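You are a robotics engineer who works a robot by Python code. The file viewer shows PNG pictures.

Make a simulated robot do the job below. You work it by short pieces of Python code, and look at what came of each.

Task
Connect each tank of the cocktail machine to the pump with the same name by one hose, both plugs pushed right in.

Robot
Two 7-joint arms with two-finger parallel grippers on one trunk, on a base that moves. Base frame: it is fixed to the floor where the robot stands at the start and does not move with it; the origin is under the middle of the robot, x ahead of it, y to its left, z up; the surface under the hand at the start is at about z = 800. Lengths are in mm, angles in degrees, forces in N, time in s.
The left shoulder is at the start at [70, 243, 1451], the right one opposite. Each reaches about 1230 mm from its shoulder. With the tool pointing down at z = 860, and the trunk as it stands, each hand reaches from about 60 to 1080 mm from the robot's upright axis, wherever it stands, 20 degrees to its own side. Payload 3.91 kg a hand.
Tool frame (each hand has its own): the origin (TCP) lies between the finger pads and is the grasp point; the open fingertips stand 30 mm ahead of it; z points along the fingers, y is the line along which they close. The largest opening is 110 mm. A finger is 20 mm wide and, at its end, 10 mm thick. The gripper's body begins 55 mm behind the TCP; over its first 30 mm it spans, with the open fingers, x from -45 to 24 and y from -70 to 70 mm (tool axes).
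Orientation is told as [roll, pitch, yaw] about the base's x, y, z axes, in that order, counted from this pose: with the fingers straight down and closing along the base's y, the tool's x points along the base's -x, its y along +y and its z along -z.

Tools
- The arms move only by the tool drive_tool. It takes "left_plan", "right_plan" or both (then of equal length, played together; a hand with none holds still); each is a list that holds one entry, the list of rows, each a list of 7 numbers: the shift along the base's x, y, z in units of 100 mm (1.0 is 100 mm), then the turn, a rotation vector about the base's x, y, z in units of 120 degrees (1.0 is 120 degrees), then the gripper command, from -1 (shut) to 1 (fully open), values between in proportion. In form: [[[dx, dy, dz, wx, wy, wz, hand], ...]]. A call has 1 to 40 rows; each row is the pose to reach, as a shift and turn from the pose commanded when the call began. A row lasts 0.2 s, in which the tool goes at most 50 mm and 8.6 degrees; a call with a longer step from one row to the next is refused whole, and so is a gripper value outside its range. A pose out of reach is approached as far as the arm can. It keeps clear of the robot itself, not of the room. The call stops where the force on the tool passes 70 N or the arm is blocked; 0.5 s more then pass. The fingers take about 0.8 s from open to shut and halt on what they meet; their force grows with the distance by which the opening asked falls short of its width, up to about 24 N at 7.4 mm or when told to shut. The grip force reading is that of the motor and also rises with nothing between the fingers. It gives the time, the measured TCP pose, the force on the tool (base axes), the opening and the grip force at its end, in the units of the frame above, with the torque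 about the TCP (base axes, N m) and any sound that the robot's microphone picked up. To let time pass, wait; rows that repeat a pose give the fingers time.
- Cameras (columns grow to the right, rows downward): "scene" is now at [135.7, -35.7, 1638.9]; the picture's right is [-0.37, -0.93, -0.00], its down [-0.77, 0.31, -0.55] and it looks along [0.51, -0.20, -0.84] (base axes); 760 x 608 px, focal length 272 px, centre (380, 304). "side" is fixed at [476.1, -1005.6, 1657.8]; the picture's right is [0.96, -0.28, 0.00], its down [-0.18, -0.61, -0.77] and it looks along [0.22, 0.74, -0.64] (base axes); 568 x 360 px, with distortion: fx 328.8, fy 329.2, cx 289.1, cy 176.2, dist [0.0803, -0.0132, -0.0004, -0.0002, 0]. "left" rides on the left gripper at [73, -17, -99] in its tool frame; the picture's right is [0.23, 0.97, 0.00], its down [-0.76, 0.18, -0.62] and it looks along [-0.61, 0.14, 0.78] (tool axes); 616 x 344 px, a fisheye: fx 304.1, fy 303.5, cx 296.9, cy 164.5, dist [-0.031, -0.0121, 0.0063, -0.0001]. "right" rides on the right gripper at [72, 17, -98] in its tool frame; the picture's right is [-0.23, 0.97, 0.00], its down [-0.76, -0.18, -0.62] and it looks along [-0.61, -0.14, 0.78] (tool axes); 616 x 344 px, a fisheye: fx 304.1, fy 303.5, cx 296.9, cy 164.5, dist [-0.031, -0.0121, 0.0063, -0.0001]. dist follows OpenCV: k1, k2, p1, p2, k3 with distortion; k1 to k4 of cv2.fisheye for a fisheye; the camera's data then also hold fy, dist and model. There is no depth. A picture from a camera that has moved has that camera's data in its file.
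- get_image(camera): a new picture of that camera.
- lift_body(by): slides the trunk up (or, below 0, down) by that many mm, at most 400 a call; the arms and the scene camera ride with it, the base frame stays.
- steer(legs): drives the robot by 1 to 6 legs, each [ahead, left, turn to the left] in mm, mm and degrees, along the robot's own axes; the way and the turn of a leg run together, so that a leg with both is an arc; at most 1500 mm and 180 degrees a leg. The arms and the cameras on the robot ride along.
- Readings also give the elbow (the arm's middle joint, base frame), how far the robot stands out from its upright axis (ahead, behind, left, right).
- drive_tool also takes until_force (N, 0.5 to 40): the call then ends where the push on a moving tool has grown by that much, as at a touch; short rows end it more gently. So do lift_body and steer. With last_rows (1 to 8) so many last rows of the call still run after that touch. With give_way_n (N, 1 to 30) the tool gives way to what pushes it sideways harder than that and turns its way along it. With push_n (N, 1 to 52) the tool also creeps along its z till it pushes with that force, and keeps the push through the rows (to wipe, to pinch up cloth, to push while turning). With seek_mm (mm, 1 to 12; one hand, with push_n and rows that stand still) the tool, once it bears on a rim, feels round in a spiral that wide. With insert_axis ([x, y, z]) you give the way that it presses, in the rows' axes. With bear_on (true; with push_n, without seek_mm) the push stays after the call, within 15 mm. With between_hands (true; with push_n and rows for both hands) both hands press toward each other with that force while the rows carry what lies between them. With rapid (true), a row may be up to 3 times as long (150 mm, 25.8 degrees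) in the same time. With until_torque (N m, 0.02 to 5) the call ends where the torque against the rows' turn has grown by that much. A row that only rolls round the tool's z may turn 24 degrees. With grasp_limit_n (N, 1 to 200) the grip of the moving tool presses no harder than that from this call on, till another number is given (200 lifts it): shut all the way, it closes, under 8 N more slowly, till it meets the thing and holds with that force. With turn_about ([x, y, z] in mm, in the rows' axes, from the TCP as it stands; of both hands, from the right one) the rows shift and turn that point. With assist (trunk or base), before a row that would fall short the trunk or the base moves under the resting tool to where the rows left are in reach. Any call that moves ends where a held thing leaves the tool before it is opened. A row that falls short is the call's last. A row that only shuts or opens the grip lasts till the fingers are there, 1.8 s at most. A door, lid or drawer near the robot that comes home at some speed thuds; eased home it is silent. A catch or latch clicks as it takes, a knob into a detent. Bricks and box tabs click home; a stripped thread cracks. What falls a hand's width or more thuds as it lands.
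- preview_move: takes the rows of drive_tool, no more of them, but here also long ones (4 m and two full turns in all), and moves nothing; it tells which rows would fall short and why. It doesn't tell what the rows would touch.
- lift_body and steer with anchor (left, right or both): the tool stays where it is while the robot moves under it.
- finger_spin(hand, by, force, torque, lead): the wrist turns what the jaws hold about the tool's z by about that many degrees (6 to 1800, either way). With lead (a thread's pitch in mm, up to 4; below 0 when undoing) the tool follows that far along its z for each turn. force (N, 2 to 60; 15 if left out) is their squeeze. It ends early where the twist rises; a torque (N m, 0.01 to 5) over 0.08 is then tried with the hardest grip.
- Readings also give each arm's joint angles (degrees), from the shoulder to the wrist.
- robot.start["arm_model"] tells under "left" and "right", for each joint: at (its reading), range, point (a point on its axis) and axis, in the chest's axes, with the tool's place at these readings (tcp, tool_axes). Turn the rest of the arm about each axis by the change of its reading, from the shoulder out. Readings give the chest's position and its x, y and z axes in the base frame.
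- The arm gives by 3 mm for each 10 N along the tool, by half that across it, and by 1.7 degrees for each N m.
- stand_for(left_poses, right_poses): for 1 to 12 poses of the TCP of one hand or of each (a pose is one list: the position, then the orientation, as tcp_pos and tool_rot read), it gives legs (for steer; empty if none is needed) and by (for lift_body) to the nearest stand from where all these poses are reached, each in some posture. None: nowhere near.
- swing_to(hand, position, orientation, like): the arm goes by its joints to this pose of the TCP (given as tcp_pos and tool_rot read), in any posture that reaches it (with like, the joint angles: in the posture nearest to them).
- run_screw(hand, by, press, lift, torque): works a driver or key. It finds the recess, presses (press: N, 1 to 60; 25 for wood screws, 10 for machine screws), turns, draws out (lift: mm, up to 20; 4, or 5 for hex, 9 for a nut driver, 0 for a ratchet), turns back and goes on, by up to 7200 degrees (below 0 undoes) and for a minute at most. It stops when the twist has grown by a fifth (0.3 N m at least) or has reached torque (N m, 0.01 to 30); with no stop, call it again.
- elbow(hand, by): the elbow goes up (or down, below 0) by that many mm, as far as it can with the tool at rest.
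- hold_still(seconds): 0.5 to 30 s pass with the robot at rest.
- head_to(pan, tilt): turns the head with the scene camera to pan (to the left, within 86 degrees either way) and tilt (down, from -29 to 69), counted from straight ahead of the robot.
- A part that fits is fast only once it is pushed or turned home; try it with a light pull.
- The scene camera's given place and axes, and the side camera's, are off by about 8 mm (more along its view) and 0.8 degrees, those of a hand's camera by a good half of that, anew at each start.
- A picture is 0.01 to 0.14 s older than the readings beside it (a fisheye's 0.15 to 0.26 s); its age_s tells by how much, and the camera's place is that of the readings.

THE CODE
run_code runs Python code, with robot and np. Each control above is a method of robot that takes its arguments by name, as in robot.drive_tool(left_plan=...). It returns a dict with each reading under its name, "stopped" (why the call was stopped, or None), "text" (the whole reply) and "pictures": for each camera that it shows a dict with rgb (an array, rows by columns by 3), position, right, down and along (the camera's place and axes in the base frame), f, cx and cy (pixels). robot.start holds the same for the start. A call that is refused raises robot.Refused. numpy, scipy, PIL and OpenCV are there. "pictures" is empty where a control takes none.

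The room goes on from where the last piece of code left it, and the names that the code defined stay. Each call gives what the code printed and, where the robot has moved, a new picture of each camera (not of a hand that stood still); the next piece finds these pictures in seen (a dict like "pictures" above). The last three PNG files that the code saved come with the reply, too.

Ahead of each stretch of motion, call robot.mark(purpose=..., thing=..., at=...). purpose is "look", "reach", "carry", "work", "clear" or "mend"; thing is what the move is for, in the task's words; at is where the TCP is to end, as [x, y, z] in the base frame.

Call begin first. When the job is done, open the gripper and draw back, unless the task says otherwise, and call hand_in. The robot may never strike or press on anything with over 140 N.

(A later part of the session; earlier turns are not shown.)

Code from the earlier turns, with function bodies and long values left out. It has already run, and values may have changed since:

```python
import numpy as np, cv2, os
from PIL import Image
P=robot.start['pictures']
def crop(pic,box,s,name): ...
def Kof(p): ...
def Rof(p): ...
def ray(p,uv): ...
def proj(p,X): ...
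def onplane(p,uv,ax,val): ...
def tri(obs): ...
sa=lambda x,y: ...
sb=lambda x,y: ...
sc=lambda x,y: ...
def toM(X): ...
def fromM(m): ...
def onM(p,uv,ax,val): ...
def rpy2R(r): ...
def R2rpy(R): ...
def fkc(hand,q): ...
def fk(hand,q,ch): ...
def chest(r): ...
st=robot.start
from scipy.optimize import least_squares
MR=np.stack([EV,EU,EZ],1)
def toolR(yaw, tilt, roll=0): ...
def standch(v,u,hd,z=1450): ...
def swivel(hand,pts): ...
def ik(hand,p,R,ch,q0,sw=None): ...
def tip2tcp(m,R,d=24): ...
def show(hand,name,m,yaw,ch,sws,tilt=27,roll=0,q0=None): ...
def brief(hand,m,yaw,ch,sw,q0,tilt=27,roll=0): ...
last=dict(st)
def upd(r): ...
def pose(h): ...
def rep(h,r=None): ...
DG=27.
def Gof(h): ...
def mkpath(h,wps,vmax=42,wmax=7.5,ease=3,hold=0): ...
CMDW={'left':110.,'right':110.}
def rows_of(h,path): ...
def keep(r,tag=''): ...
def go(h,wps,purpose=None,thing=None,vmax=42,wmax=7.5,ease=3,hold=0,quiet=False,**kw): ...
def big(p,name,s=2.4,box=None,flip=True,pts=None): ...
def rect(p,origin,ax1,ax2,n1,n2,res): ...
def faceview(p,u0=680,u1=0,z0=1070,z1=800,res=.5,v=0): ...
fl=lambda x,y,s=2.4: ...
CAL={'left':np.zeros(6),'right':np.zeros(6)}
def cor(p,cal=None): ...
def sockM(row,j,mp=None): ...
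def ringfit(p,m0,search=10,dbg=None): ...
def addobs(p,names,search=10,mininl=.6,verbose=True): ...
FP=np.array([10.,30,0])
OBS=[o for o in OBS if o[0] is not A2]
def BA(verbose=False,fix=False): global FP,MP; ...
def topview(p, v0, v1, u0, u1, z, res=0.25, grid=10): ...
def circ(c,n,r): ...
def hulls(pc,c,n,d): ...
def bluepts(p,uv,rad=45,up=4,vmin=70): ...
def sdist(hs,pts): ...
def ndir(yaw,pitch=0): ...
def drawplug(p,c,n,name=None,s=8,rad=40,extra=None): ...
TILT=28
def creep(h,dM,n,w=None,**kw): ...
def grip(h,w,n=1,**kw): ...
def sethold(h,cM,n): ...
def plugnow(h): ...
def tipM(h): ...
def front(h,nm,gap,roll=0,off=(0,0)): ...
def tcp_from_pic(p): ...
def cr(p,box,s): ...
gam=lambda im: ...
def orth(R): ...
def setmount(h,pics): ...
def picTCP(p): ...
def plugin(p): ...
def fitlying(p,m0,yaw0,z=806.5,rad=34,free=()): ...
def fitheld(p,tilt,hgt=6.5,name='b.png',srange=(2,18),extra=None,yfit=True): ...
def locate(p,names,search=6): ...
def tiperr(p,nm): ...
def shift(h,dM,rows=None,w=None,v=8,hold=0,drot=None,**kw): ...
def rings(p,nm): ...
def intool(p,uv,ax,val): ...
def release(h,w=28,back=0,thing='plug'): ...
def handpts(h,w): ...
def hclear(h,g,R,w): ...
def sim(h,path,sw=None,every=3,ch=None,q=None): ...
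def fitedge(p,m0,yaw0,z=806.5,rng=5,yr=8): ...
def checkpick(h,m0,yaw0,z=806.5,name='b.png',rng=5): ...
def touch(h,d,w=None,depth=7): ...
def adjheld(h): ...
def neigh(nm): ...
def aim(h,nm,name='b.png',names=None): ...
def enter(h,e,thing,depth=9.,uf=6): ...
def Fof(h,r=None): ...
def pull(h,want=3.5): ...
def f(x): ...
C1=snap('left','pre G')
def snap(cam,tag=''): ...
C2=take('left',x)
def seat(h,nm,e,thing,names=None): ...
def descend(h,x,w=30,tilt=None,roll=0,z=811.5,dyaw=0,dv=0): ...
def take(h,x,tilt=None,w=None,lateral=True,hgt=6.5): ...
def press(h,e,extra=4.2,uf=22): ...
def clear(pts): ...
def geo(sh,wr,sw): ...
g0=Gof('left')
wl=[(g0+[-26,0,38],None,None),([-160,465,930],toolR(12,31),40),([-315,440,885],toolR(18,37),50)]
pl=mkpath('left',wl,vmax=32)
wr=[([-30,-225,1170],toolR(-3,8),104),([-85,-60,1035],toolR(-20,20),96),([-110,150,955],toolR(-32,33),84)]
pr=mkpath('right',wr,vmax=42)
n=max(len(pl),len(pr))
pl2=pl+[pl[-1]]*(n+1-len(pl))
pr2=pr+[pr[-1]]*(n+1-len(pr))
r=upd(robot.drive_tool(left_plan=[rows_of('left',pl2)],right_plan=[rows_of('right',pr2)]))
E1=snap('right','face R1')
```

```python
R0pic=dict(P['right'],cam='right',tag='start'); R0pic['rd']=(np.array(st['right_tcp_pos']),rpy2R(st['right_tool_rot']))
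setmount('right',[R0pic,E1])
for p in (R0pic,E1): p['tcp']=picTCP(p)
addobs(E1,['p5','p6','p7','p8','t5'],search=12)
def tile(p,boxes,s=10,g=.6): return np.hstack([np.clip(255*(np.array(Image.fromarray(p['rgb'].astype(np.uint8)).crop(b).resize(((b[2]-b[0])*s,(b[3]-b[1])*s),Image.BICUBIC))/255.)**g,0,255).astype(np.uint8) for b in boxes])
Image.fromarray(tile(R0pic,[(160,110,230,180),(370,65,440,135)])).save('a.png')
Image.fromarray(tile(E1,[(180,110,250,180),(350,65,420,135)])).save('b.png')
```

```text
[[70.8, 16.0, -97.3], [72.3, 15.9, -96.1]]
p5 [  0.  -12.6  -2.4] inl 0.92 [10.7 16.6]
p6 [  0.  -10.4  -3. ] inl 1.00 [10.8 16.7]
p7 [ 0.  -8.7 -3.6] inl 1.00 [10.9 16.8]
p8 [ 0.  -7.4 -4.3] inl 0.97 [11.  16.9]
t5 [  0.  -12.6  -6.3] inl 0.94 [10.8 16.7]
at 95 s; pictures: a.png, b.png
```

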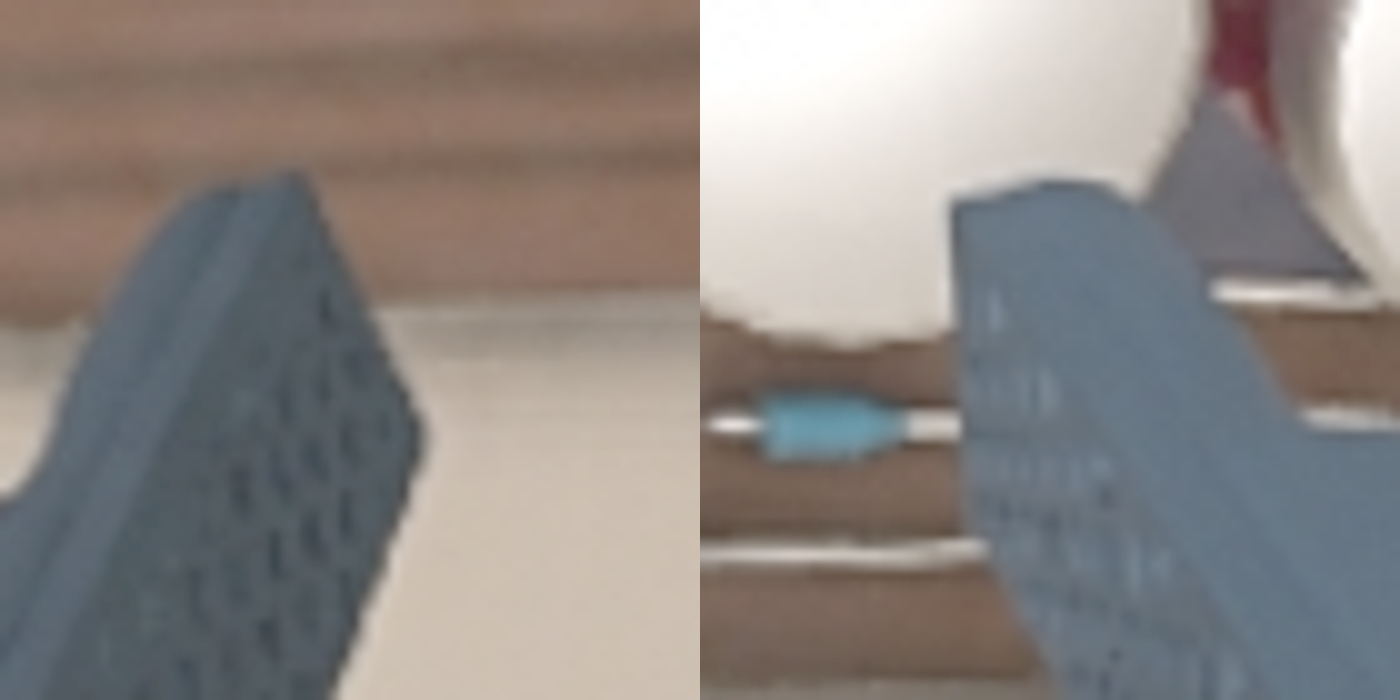

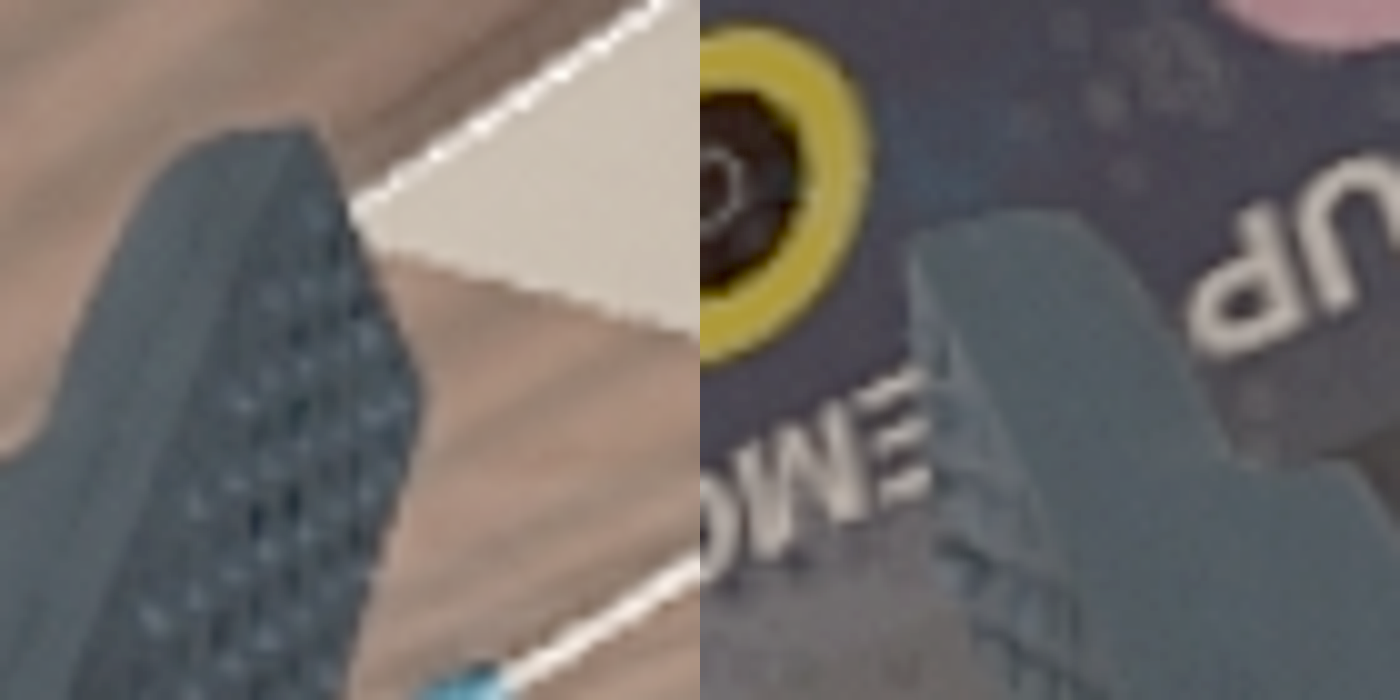

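```python
FR=[(R0pic,109.9,(1,-1),(189.9,126.3)),(R0pic,109.9,(-1,-1),(202.6,153.3)),(R0pic,109.9,(1,1),(394.5,84.7)),(R0pic,109.9,(-1,1),(396.3,116)),
(E1,84.3,(1,-1),(210.8,121.3)),(E1,84.3,(-1,-1),(222.3,149)),(E1,84.3,(1,1),(370.4,88.1))]
def BAR():
    obs=[o for o in OBS if o[0]['cam']=='right']; pics=[]
    for o in obs:
        if not any(o[0] is x for x in pics): pics.append(o[0])
    idx=[[i for i,x in enumerate(pics) if x is o[0]][0] for o in obs]
    def f(x,split=False):
        dp=x[6:].reshape(-1,6); pcs=[cor(p,x[:6]+dp[i]) for i,p in enumerate(pics)]
        e1=np.array([proj(pcs[i],fromM(sockM(o[1][0],int(o[1][1]))))-o[2] for i,o in zip(idx,obs)])
        e2=np.array([proj(cor(p,x[:6]),p['tcp'][0]+p['tcp'][1]@np.array([s[0]*FP[0],s[1]*(w/2+FP[2]),FP[1]]))-uv for p,w,s,uv in FR])
        if split: return e1,e2
        return np.r_[e1.ravel()/.2,e2.ravel()/.4,x[:6]/[4,4,9,.45,.45,.45],(dp/[1.2,1.2,1.2,.15,.15,.15]).ravel()]
    s=least_squares(f,np.r_[CAL['right'],np.zeros(6*len(pics))],loss='soft_l1',f_scale=2); CAL['right']=s.x[:6]; e1,e2=f(s.x,True)
    with np.printoptions(precision=2): print(CAL['right'],np.sqrt((e1**2).mean()),e2.T,s.x[6:].reshape(-1,6),sep='\n')
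BAR(); OBS=[o for o in OBS if o[0] is not E1]; addobs(E1,['p5','p6','p7','p8','t5'],search=6); BAR()
last['right_tcp_pos']=E1['tcp'][0].tolist(); last['right_tool_rot']=R2rpy(E1['tcp'][1]).tolist()
print(fitedge(C2,[-28,201],-90,rng=6),fitedge(C1,[-28,201],-90,rng=6))
wr=[([-90,215,915],toolR(-66,30),82),([-66,232,866],toolR(-87,28),82)]
pr=mkpath('right',wr,vmax=35); qq=sim('right',pr,every=2)
```

```text
[ 0. -0.  0.  0.  0.  0.]
8.724443144968182
[[-3.03 -1.56 15.77 15.39 -2.02 -0.13 14.29]
 [ 1.43  3.22 -2.92 -0.05  0.75  2.98 -2.39]]
[[0. 0. 0. 0. 0. 0.]]
p5 [ 0.  -4.7 -5.7] inl 0.22 [10.5 16.8]
p6 [  0.  -10.4  -3. ] inl 1.00 [10.8 16.7]
p7 [ 0.  -8.7 -3.6] inl 1.00 [10.9 16.8]
p8 [ 0.  -7.4 -4.3] inl 0.97 [11.  16.9]
t5 [0.  9.  7.4] inl 0.27 [ 9.9 16.2]
[ 0. -0.  0.  0.  0.  0.]
6.417336130712697
[[-3.03 -1.56 15.77 15.39 -2.02 -0.13 14.29]
 [ 1.43  3.22 -2.92 -0.05  0.75  2.98 -2.39]]
[[0. 0. 0. 0. 0. 0.]]
plug [-27.1 199.8 -89.7] score 1.60
plug [-27.  202.7 -89.6] score 1.90
[-27.1 199.8 -89.7] [-27.  202.7 -89.6]
0 [-111, 153, 956] [62, 29, -99, 120, -144, 108, -43] e0 sw 82 [-115, -264, 1221] arm m207 t204 sp264 tb338 b518 L496 hand 
2 [-105, 181, 945] [59, 25, -95, 114, -140, 112, -36] e0 sw 77 [-119, -228, 1194] arm m187 t189 sp247 tb330 b522 L453 hand 
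4 [-95, 207, 925] [56, 21, -90, 107, -137, 115, -26] e0 sw 72 [-131, -194, 1162] arm m164 t176 sp230 tb312 b534 L413 hand m51
6 [-82, 223, 899] [54, 18, -87, 99, -133, 115, -17] e0 sw 70 [-140, -171, 1143] arm m119 t148 sp214 tb288 b515 L390 hand m33
8 [-68, 231, 870] [51, 17, -83, 92, -132, 114, -10] e0 sw 66 [-154, -158, 1122] arm m80 t112 sp202 tb261 b479 L382 hand m16 t44
9 [-66, 232, 866] [50, 16, -83, 92, -132, 114, -9] e0 sw 66 [-155, -156, 1120] arm m75 t107 sp200 tb258 b474 L381 hand m13 t41 z58
at 95 s; pictures: none, as the robot has not moved
```

```python
CAL['right']=np.array([1,1,-5,.1,.1,.1]); OBS=[o for o in OBS if o[0] is not E1]
sv=CAL['right'].copy(); CAL['right']=np.zeros(6); addobs(E1,['p5','p6','p7','p8','t5'],search=12,verbose=False); CAL['right']=sv
BAR(); OBS=[o for o in OBS if o[0] is not E1]; addobs(E1,['p5','p6','p7','p8','t5'],search=6); BAR()
```

```text
[  1.82   2.2  -14.28  -0.03   0.55  -0.11]
0.0670424546710288
[[ 0.13  0.1  -0.09  0.06 -0.52 -0.04  0.26]
 [ 0.18 -0.22 -0.08 -0.11  0.05 -0.12  0.27]]
[[ 0.69  0.26  0.99 -0.04  0.08 -0.03]]
p5 [ 0.   0.1 -1. ] inl 1.00 [11.1 17.2]
p6 [ 0.  -0.3 -1.1] inl 1.00 [11.2 17.3]
p7 [ 0.  -0.8 -1.3] inl 1.00 [11.2 17.3]
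p8 [ 0.  -1.3 -1.5] inl 0.99 [11.3 17.4]
t5 [ 0.   0.2 -0.3] inl 1.00 [11.3 17.3]
[  1.82   2.23 -14.27  -0.02   0.55  -0.11]
0.07217371583916873
[[ 0.13  0.1  -0.09  0.06 -0.52 -0.04  0.26]
 [ 0.18 -0.22 -0.08 -0.11  0.05 -0.12  0.26]]
[[ 0.69  0.28  1.06 -0.04  0.08 -0.03]]
at 95 s; pictures: none, as the robot has not moved
```

```python
wr=[([-92,212,910],toolR(-66,29),82),([-67,230,860],toolR(-87,28),82)]
r=go('right',wr,'reach','fourth hose, right plug',vmax=35,hold=2)
E2=snap('right','pre h4R'); x=fitedge(E2,[-27,201],-90,rng=6); drawplug(E2,fromM([x[0],x[1],806.5]),ndir(x[2]),'b.png',s=7,rad=60)
locate(E2,['p6','p7','p8','t6','t7']); t,R=E2['tcp']; print('G',toM(t+R[:,2]*DG)+E2['shift'], hclear('right',t+R[:,2]*DG+E2['shift']@MR.T,R,82))
Image.fromarray(topview(E2,-160,10,120,280,803,res=.2)).save('a.png')
```

```text
right t 97.3 stop None G [-67.1 228.7 859.8] rpy [-0.2, -28.4, -96.7] F [ 0.1 -1.1 -0.6] w 82.2 0.0
   q [64.2, 15.9, -101.5, 91.6, -116.9, 101.8, -0.7] sw 86 elbow [ -90. -143. 1212.] {'mach': 87, 'tank': 119, 'spout': 201, 'table': 256, 'back': 486, 'left': 380}
    {'left_mean force': [-0.18, -0.09, -0.18], 'right_mean force': [0.25, -0.22, 0.21], "right joints allow a turn about the tool's z of": [180.0, -170.0], 'stops so far': 1}
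plug [-26.3 201.2 -90.6] score 1.87
shift [0. 0. 0.] res []
G [-65.7 230.8 861.1] {'m': np.float64(13.543899008638169), 't': np.float64(41.54389900863817), 'sp': np.float64(255.55202302870245), 'pl': np.float64(96.0906686163584), 'z': np.float64(53.59182837727951), 'L': np.float64(310.15055934624905), 'b': np.float64(408.54389900863816)}
at 97 s; pictures: scene, right, side, b.png, a.png
```

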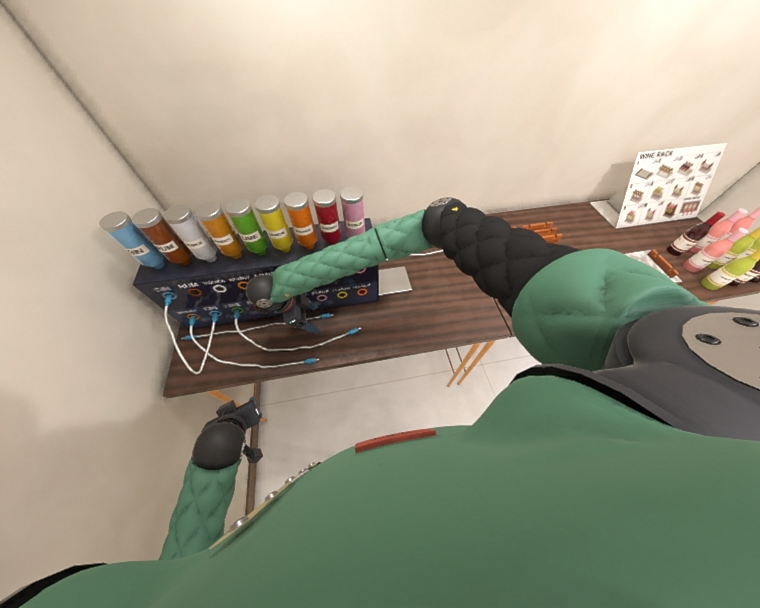

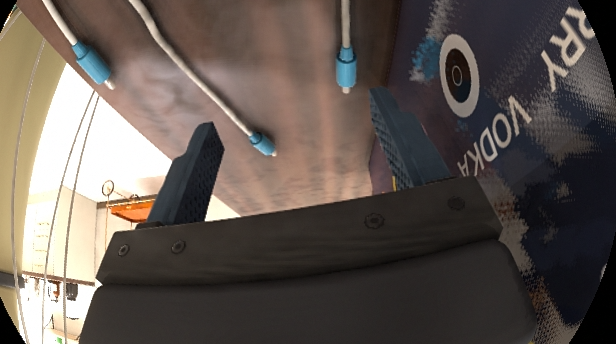

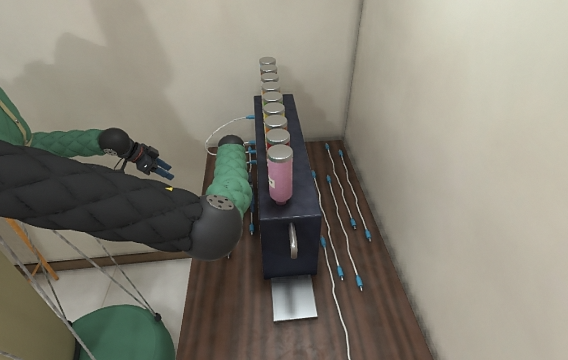

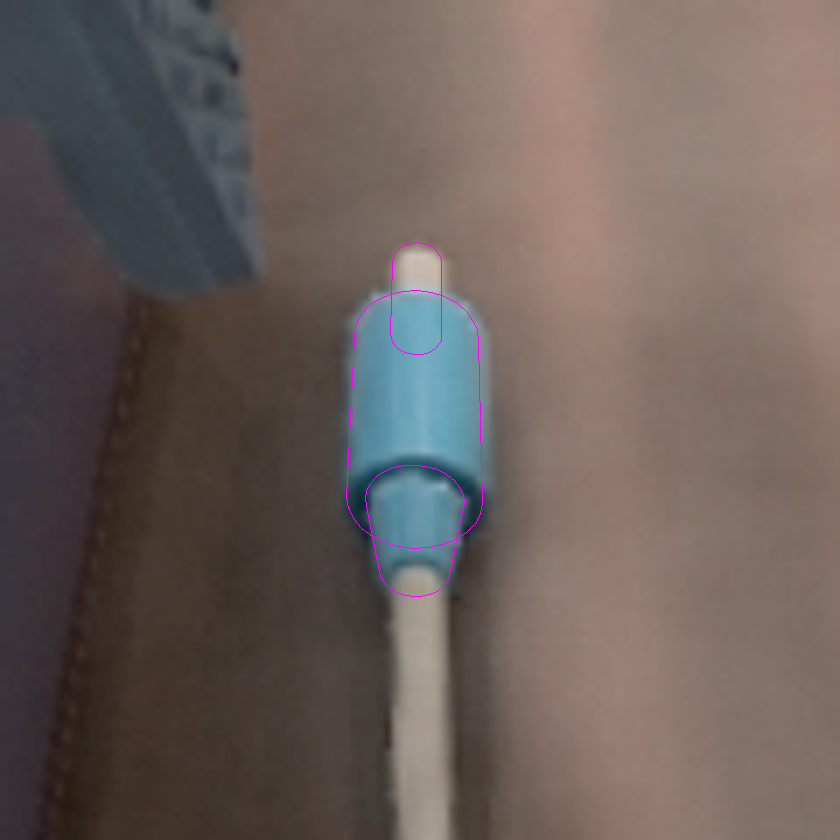

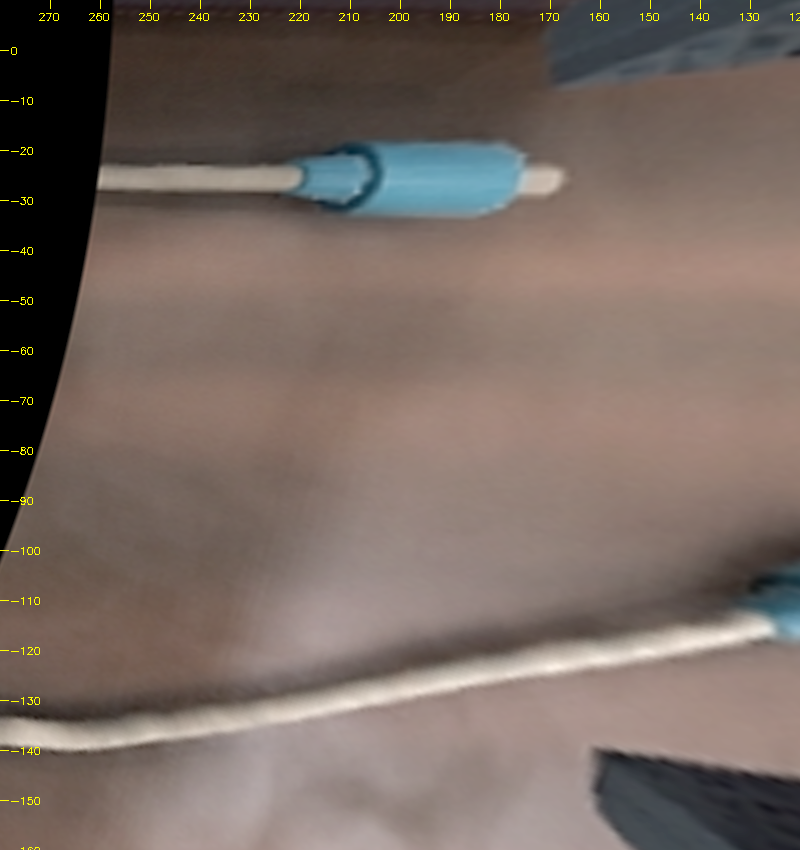

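```python
Rg=toolR(-87.5,TILT)
r=go('right',[([-61.5,212,836],Rg,87),([-60.5,207,823],Rg,87)],vmax=18,hold=2)
E3=snap('right','h4R low'); x=fitedge(E3,x[:2],-90,rng=4); t,R=E3['tcp']
pad=toM(t+R@np.array([10,last['right_grip_width']/2+1.1,30])); print('inner pad corner',pad,'gap to plug',pad[0]-(x[0]+7),'G',toM(t+R[:,2]*DG),hclear('right',t+R[:,2]*DG,R,87)['m'])
f=ringfit(E3,sockM('p',5)); print(f)
big(E3,'a.png',s=5,box=(280,0,560,200))
```

```text
right t 98.8 stop None G [-63.  205.1 821. ] rpy [-0.1, -28.0, -97.3] F [-0.4  0.1 -0.1] w 86.9 0.1
   q [62.5, 17.4, -102.9, 89.9, -119.0, 98.3, -1.8] sw 87 elbow [ -99. -157. 1201.] {'mach': 80, 'tank': 112, 'spout': 186, 'table': 218, 'back': 479, 'left': 406}
    {'left_mean force': [0.27, 0.08, -0.47], 'right_mean force': [0.41, -0.32, -0.43], "right joints allow a turn about the tool's z of": [190.0, -170.0], 'stops so far': 1}
plug [-27.3 204.1 -90.2] score 1.73
inner pad corner [-17.  217.2 813.9] gap to plug 3.2619188592362853 G [-61.2 207.7 821.3] 6.683600250696438
{'uv': array([510.7, 127.7]), 'm': array([  4.7, 276.6, 875.5]), 'inl': np.float64(1.0), 'r': array([11. , 16.8])}
at 99 s; pictures: scene, right, side, a.png
```

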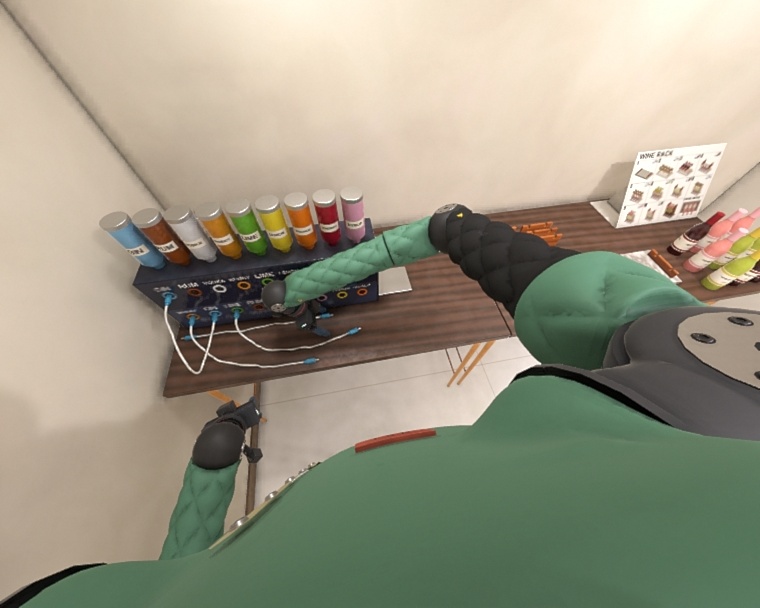

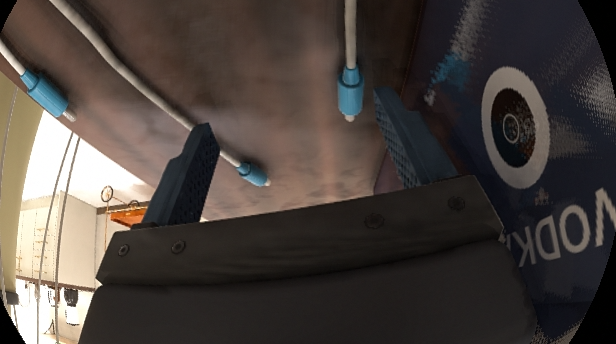

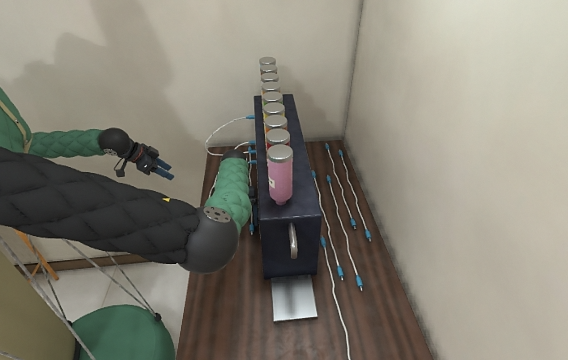

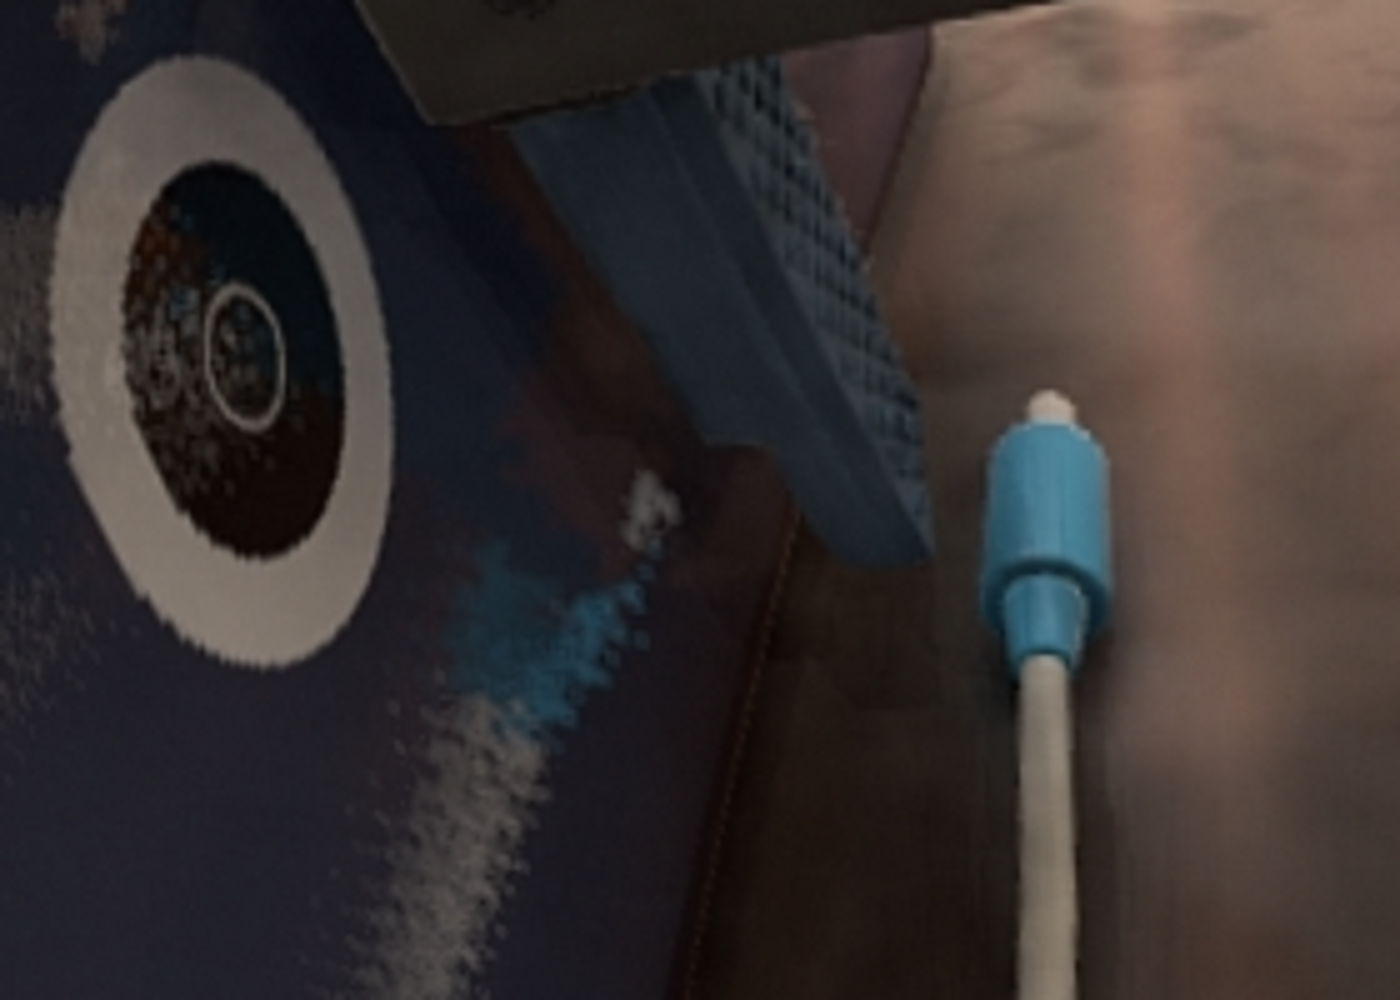

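```python
h='right'; w_=87/55-1
zs=[-3,-7,-10,-11.5,-12.5,-13.5,-14.5,-15.5,-16.5,-17.5,-18.5]
r=upd(robot.drive_tool(right_plan=[[[*(np.array([0,.5,z])@MR.T/100).tolist(),0,0,0,w_] for z in zs]],until_force=2.5)); rep(h)
E4=snap(h,'touch'); t,R=E4['tcp']; print('corner z',(t+R@np.array([10,0,30.]))[2])
if r['stopped'] and (t+R@np.array([10,0,30.]))[2]<803:
    r=upd(robot.drive_tool(right_plan=[[[0,0,0,0,0,0,w/55-1] for w in (78,66,54,42,30,20,0,0)]])); CMDW[h]=0; rep(h)
    E5=snap(h,'held'); fitheld(E5,np.degrees(np.arccos(-E5['tcp'][1][2,2]))); adjheld(h)
```

```text
right t 101.1 stop stopped in row 9 (right hand): the force on the tool changed by as much as was asked; the commanded pose now lies on the row's line, as far along as the tool got G [-63.2 206.5 808.2] rpy [0.0, -28.0, -97.4] F [ 0.5 -0.   1.7] w 87.0 0.4
   q [61.9, 16.7, -103.4, 88.4, -119.5, 97.5, -2.1] sw 87 elbow [-103. -158. 1195.] {'mach': 80, 'tank': 112, 'spout': 184, 'table': 205, 'back': 479, 'left': 404}
corner z 800.7538307664602
right t 104.3 stop None G [-63.  206.3 808.2] rpy [0.5, -27.8, -97.6] F [0.3 0.1 1.2] w 12.2 24.1
   q [61.9, 16.9, -103.4, 88.7, -119.8, 97.3, -1.7] sw 87 elbow [-103. -158. 1195.] {'mach': 81, 'tank': 113, 'spout': 184, 'table': 205, 'back': 480, 'left': 405}
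held s 11.0 dy -1.0 score 11.43 [-2.8 -1.  29.4]
at 104 s; pictures: scene, right, side, b.png
```

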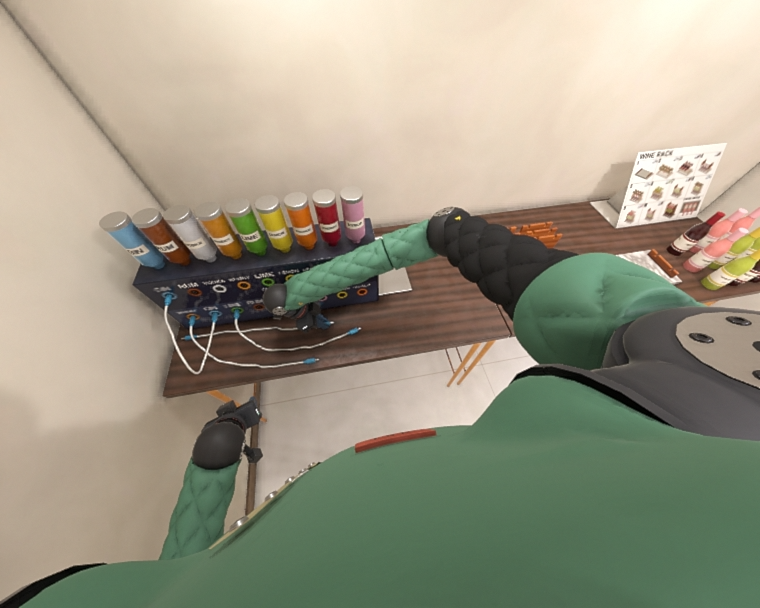

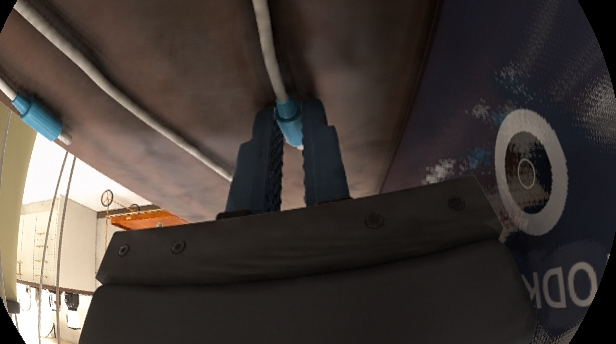

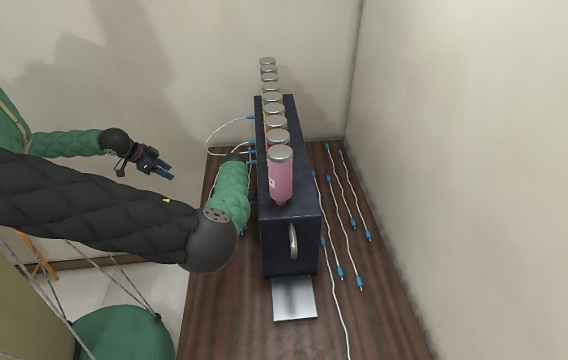

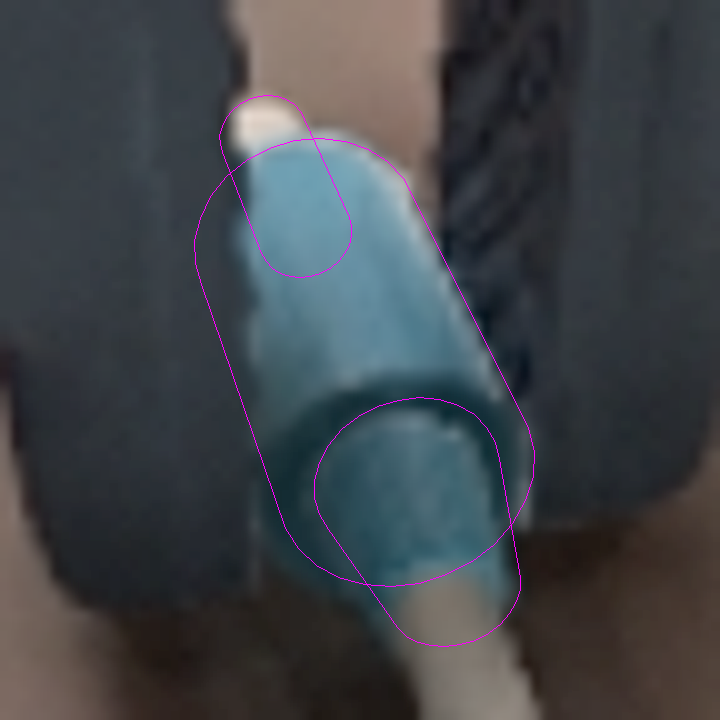

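```python
g0=Gof('right'); g,R=front('right','p3',10)
w1=[(g0+[-4,-12,40],None,None),([-76,-10,885],toolR(-85,26),None),([-70,-105,1060],toolR(-72,22),None),([-42,-60,1262],toolR(-55,16),None)]
w2=[([-60,115,1130],toolR(-20,22),None),([-62,300,965],toolR(-2,27),None),(g+[-16,-8,3],R,None),(g,R,None)]
def simchain(h,ws,vmax=38,every=3,ch=None,q=None):
    sv=dict(last); svw=CMDW[h]
    off=pose(h)[0]-fk(h,last[h+'_joint angles'],chest(last))[0]
    try:
        for w in ws:
            path=mkpath(h,w,vmax=vmax); print('rows',len(path)); qq=sim(h,path,every=every)
            last[h+'_joint angles']=qq.tolist(); last[h+'_tcp_pos']=(path[-1][0]-path[-1][1][:,2]*DG).tolist(); last[h+'_tool_rot']=R2rpy(path[-1][1]).tolist(); CMDW[h]=path[-1][2]
    finally: last.update(sv); CMDW[h]=svw
simchain('right',[w1,w2])
```

```text
rows 21
0 [-61, 207, 815] [62, 17, -103, 89, -119, 98, -2] e0 sw 87 [-102, -155, 1199] arm m71 t103 sp178 tb207 b470 L407 hand m9 t37 z8
3 [-70, 141, 864] [65, 26, -103, 100, -118, 100, -1] e0 sw 89 [-99, -230, 1231] arm m80 t112 sp183 tb257 b479 L474 hand m16 t44 z56
6 [-75, 33, 875] [66, 37, -104, 109, -121, 97, -4] e0 sw 93 [-124, -333, 1260] arm m87 t118 sp175 tb269 b485 L585 hand m20 t48
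9 [-75, -56, 928] [70, 49, -105, 118, -122, 95, -12] e0 sw 97 [-161, -426, 1312] arm m114 t124 sp181 tb325 b491 L680 hand m26 t56
12 [-72, -101, 1026] [77, 58, -103, 126, -119, 96, -22] e0 sw 97 [-199, -489, 1372] arm m195 t139 sp248 tb426 b497 L734 hand m56
15 [-63, -101, 1133] [84, 62, -98, 131, -111, 98, -33] e0 sw 95 [-218, -513, 1420] arm m297 t182 sp341 tb537 b496 L748 hand 
18 [-47, -73, 1236] [92, 61, -92, 131, -101, 101, -43] e0 sw 92 [-208, -506, 1460] arm m396 t253 sp434 tb644 b484 L735 hand 
20 [-42, -60, 1262] [93, 60, -91, 130, -98, 102, -46] e0 sw 91 [-200, -498, 1470] arm m421 t273 sp458 tb669 b479 L726 hand 
rows 19
0 [-43, -54, 1258] [93, 59, -91, 130, -99, 101, -46] e0 sw 91 [-196, -494, 1469] arm m417 t270 sp455 tb666 b482 L720 hand 
3 [-53, 24, 1201] [90, 51, -95, 131, -109, 97, -53] e0 sw 93 [-144, -433, 1447] arm m367 t233 sp415 tb606 b514 L650 hand 
6 [-60, 113, 1131] [86, 40, -100, 129, -119, 93, -59] e0 sw 94 [-96, -351, 1413] arm m308 t203 sp371 tb533 b499 L574 hand 
9 [-61, 199, 1057] [81, 30, -104, 122, -129, 89, -63] e0 sw 95 [-67, -266, 1371] arm m250 t171 sp323 tb454 b470 L502 hand m53
12 [-62, 282, 981] [77, 21, -108, 113, -136, 85, -66] e0 sw 94 [-58, -180, 1325] arm m201 t142 sp281 tb374 b461 L429 hand m56
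15 [-57, 366, 906] [72, 11, -110, 100, -139, 81, -66] e0 sw 93 [-68, -92, 1276] arm m163 t127 sp251 tb298 b471 L347 hand m53
18 [-31, 412, 875] [70, 6, -109, 91, -139, 78, -69] e0 sw 92 [-78, -46, 1258] arm m134 t123 sp245 tb267 b481 L301 hand m27 t55 pl50
at 104 s; pictures: none, as the robot has not moved
```

```python
r=go('right',w1,'carry','RUM hose to the RUM pump',vmax=32,ease=4)
sd=snap('side'); crop(sd,(120,60,380,360),4,'a.png'); lp=snap('left'); big(lp,'b.png')
```

```text
right t 110.3 stop None G [ -44.8  -61.6 1261. ] rpy [0.0, -15.9, -65.3] F [-0.   0.1  0.2] w 12.3 24.0
   q [93.4, 59.0, -90.7, 130.3, -98.5, 102.1, -44.2] sw 91 elbow [-193. -503. 1466.] {'mach': 428, 'tank': 284, 'spout': 467, 'table': 668, 'back': 494, 'left': 724}
    {"right joints allow a turn about the tool's z of": [220.0, -120.0], 'stops so far': 1}
at 111 s; pictures: scene, right, side, a.png, b.png
```

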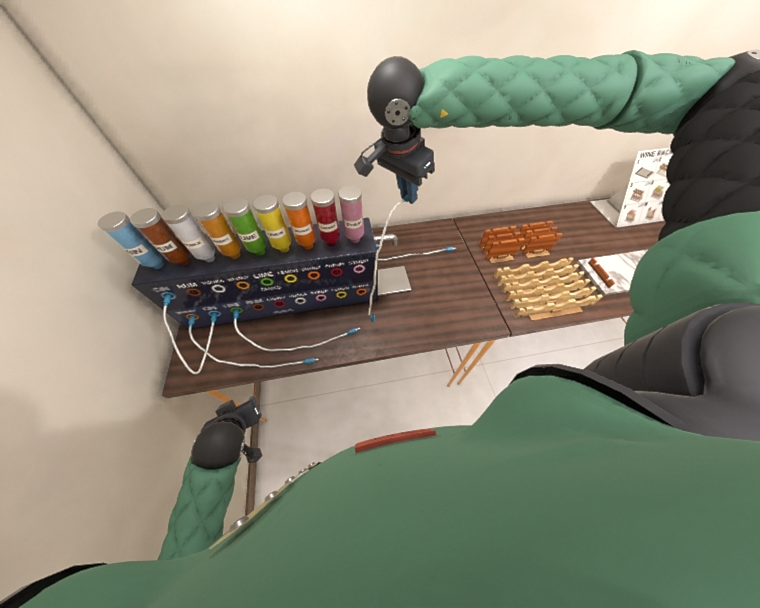

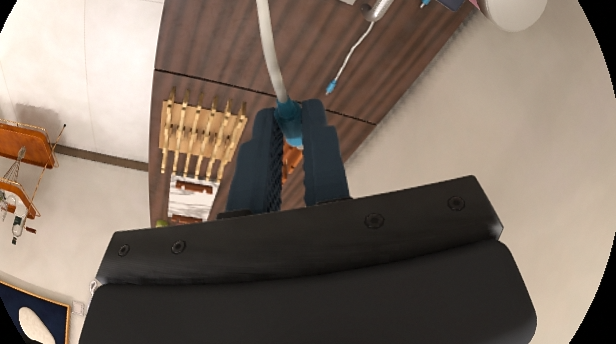

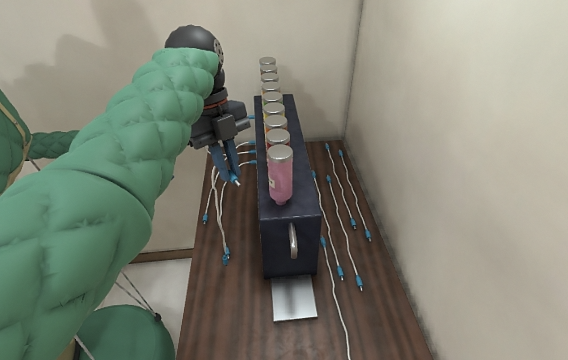

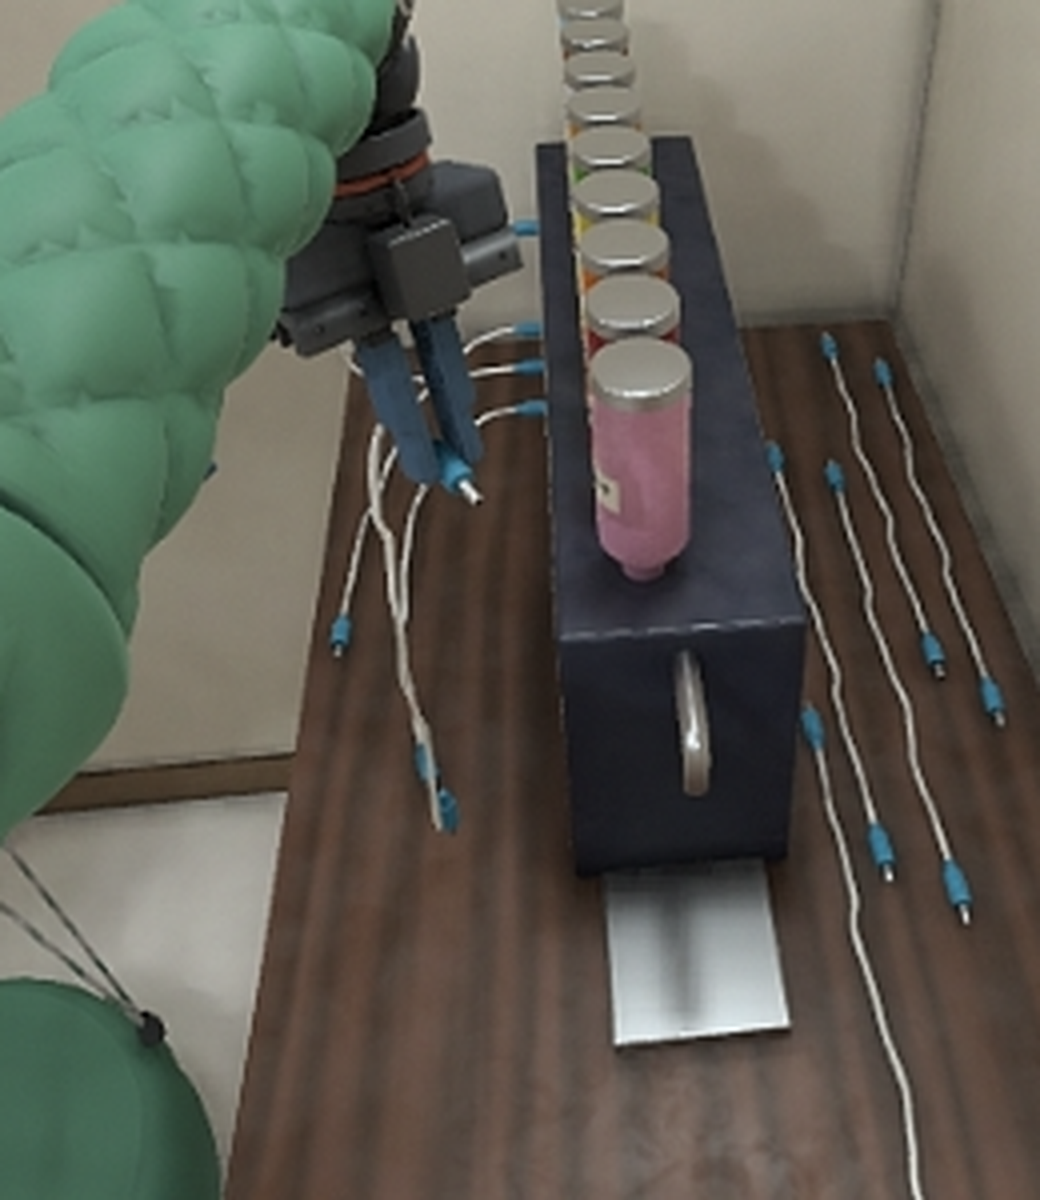

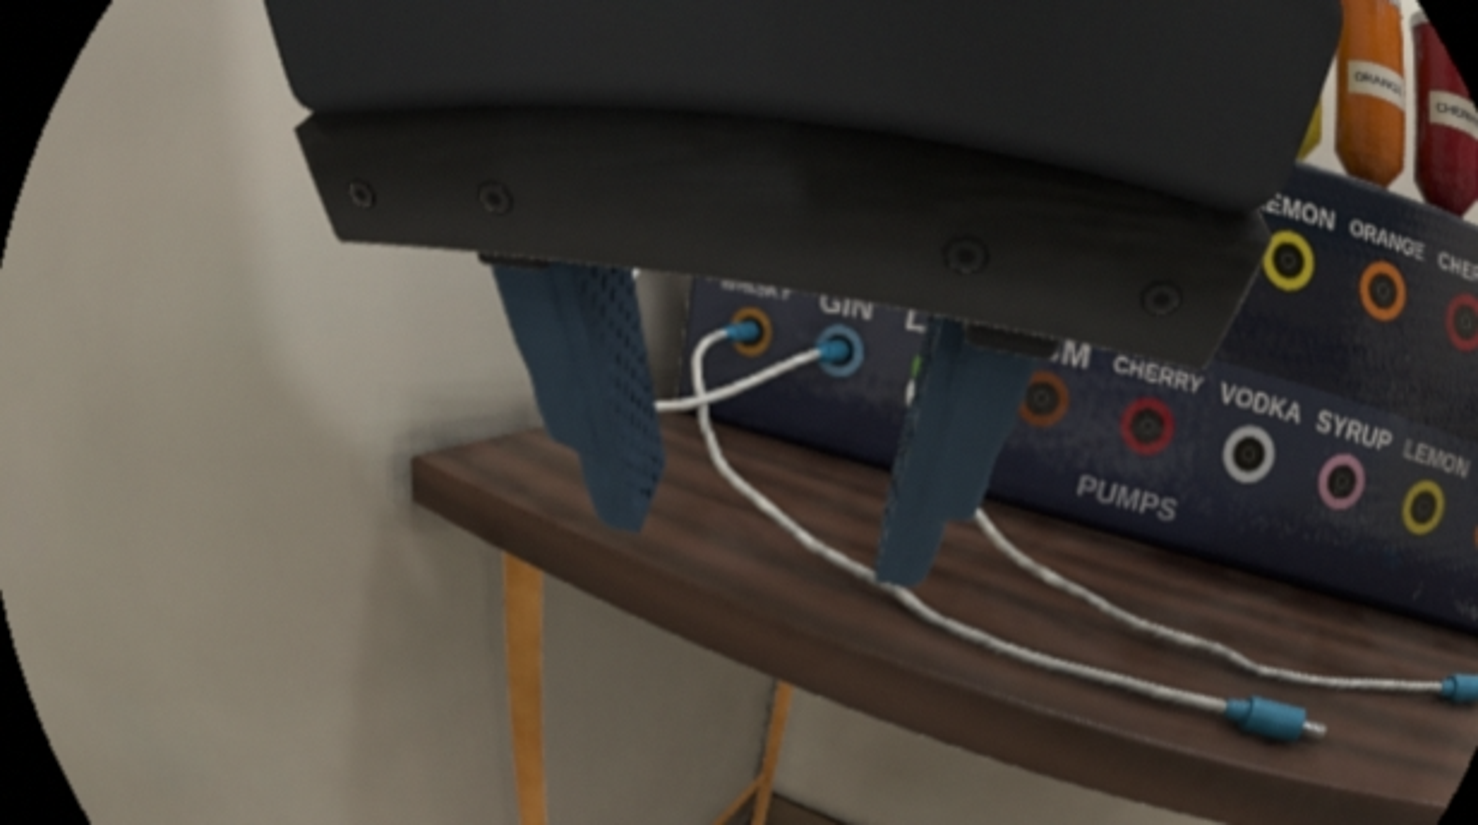

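```python
s1=snap('scene'); sd=snap('side')
Image.fromarray(np.hstack([tile(s1,[(345,285,405,345)],s=12,g=.8),tile(sd,[(200,225,260,285)],s=12,g=.8)])).save('a.png')
def bluecent(p,uv,rad=6):
    im=p['rgb'].astype(float); x0=int(round(uv[0]))-rad;y0=int(round(uv[1]))-rad; sub=im[y0:y0+2*rad+1,x0:x0+2*rad+1]
    b=np.maximum((sub[...,2]+sub[...,1])/2-sub[...,0]-12,0); yy,xx=np.mgrid[:b.shape[0],:b.shape[1]]
    return np.array([x0+(b*xx).sum()/b.sum(),y0+(b*yy).sum()/b.sum()])
X,e=tri([(cor(s1),bluecent(s1,(372,318))),(cor(sd),bluecent(sd,(226,261),5))]); print(toM(X),e)
```

```text
code71:7: RuntimeWarning: invalid value encountered in scalar divide
  return np.array([x0+(b*xx).sum()/b.sum(),y0+(b*yy).sum()/b.sum()])
[nan nan nan] [nan, nan]
at 114 s; pictures: a.png
```

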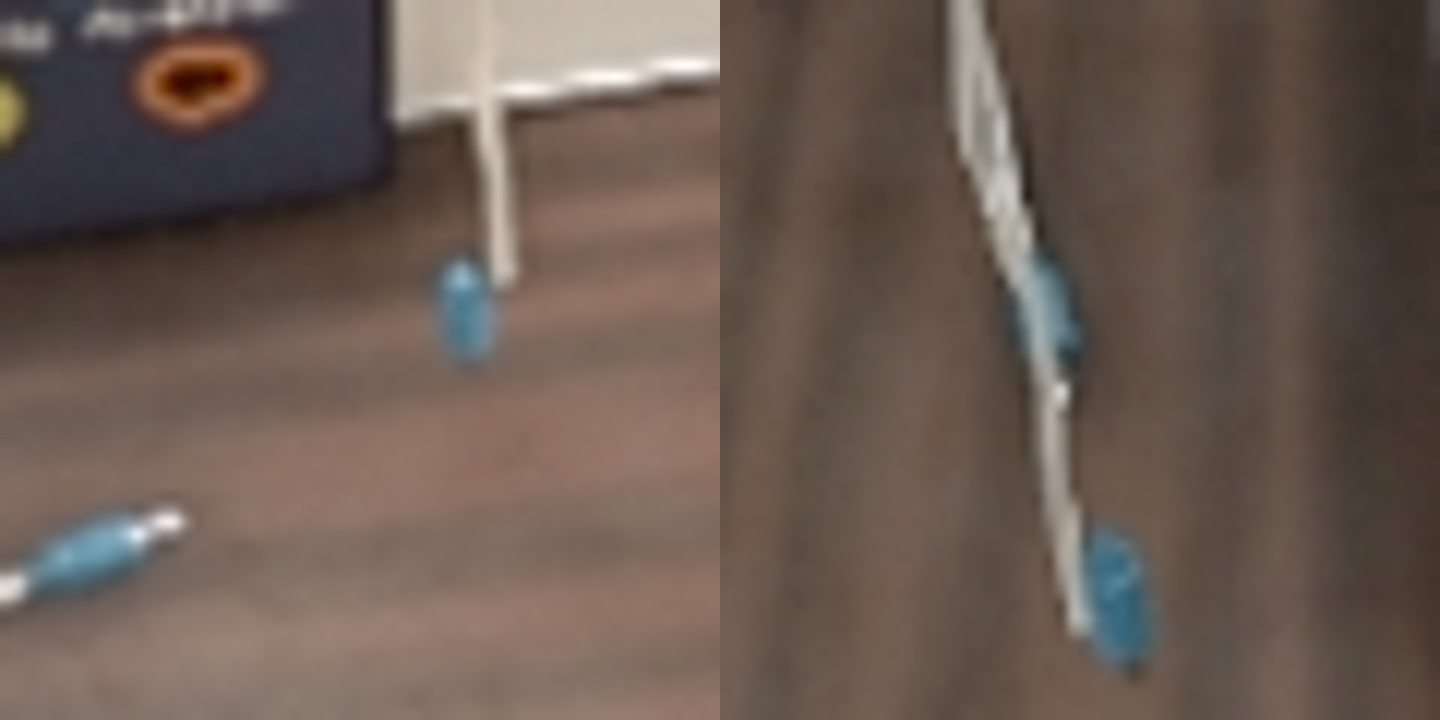

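```python
w2=[([-48,-20,1225],toolR(-45,18),None),([-60,115,1120],toolR(-20,22),None),([-62,300,960],toolR(-2,27),None),(g+[-16,-8,3],R,None),(g,R,None)]
r=go('right',w2,vmax=30,hold=2)
E6,e=aim('right','p3')
sc_=snap('scene'); Image.fromarray(topview(sc_,-260,60,-160,730,806,res=.6,grid=50)).save('a.png')
```

```text
right t 123.1 stop None G [-29.4 412.  875.2] rpy [-0.2, -27.3, -10.6] F [-0.4 -1.4 -0.4] w 12.2 24.1
   q [70.5, 6.1, -109.6, 90.2, -138.6, 77.6, -69.7] sw 92 elbow [ -77.  -51. 1260.] {'mach': 141, 'tank': 126, 'spout': 250, 'table': 272, 'back': 484, 'left': 300}
    {'left_mean force': [-0.21, 0.35, -0.05], 'right_mean force': [0.15, -0.01, -0.42], "right joints allow a turn about the tool's z of": [260.0, -120.0], 'stops so far': 1}
  p0 [ 0.  -1.7  1.7] inl 0.82 [11.2 16.9]
  p1 [ 0.  -1.2  1.8] inl 0.82 [11.  17.1]
  p2 [ 0.  -0.9  1.8] inl 0.81 [11.1 17. ]
  p4 [-0.  -0.2  2. ] inl 1.00 [11.1 17.1]
  p5 [0.  0.  2.1] inl 1.00 [11.2 17.2]
  p6 [0.  0.2 2.2] inl 0.99 [11.1 17.2]
shift [-0.76  0.74 -1.52] res [0.2, 0.2, -0.0, 0.2, 0.0, 0.1, -0.2, -0.1, 0.0, -0.2, 0.1, -0.3]
tip - socket [-7.86  1.64 -0.49] yaw 0.0 pitch -0.4
at 123 s; pictures: scene, right, side, b.png, a.png
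```

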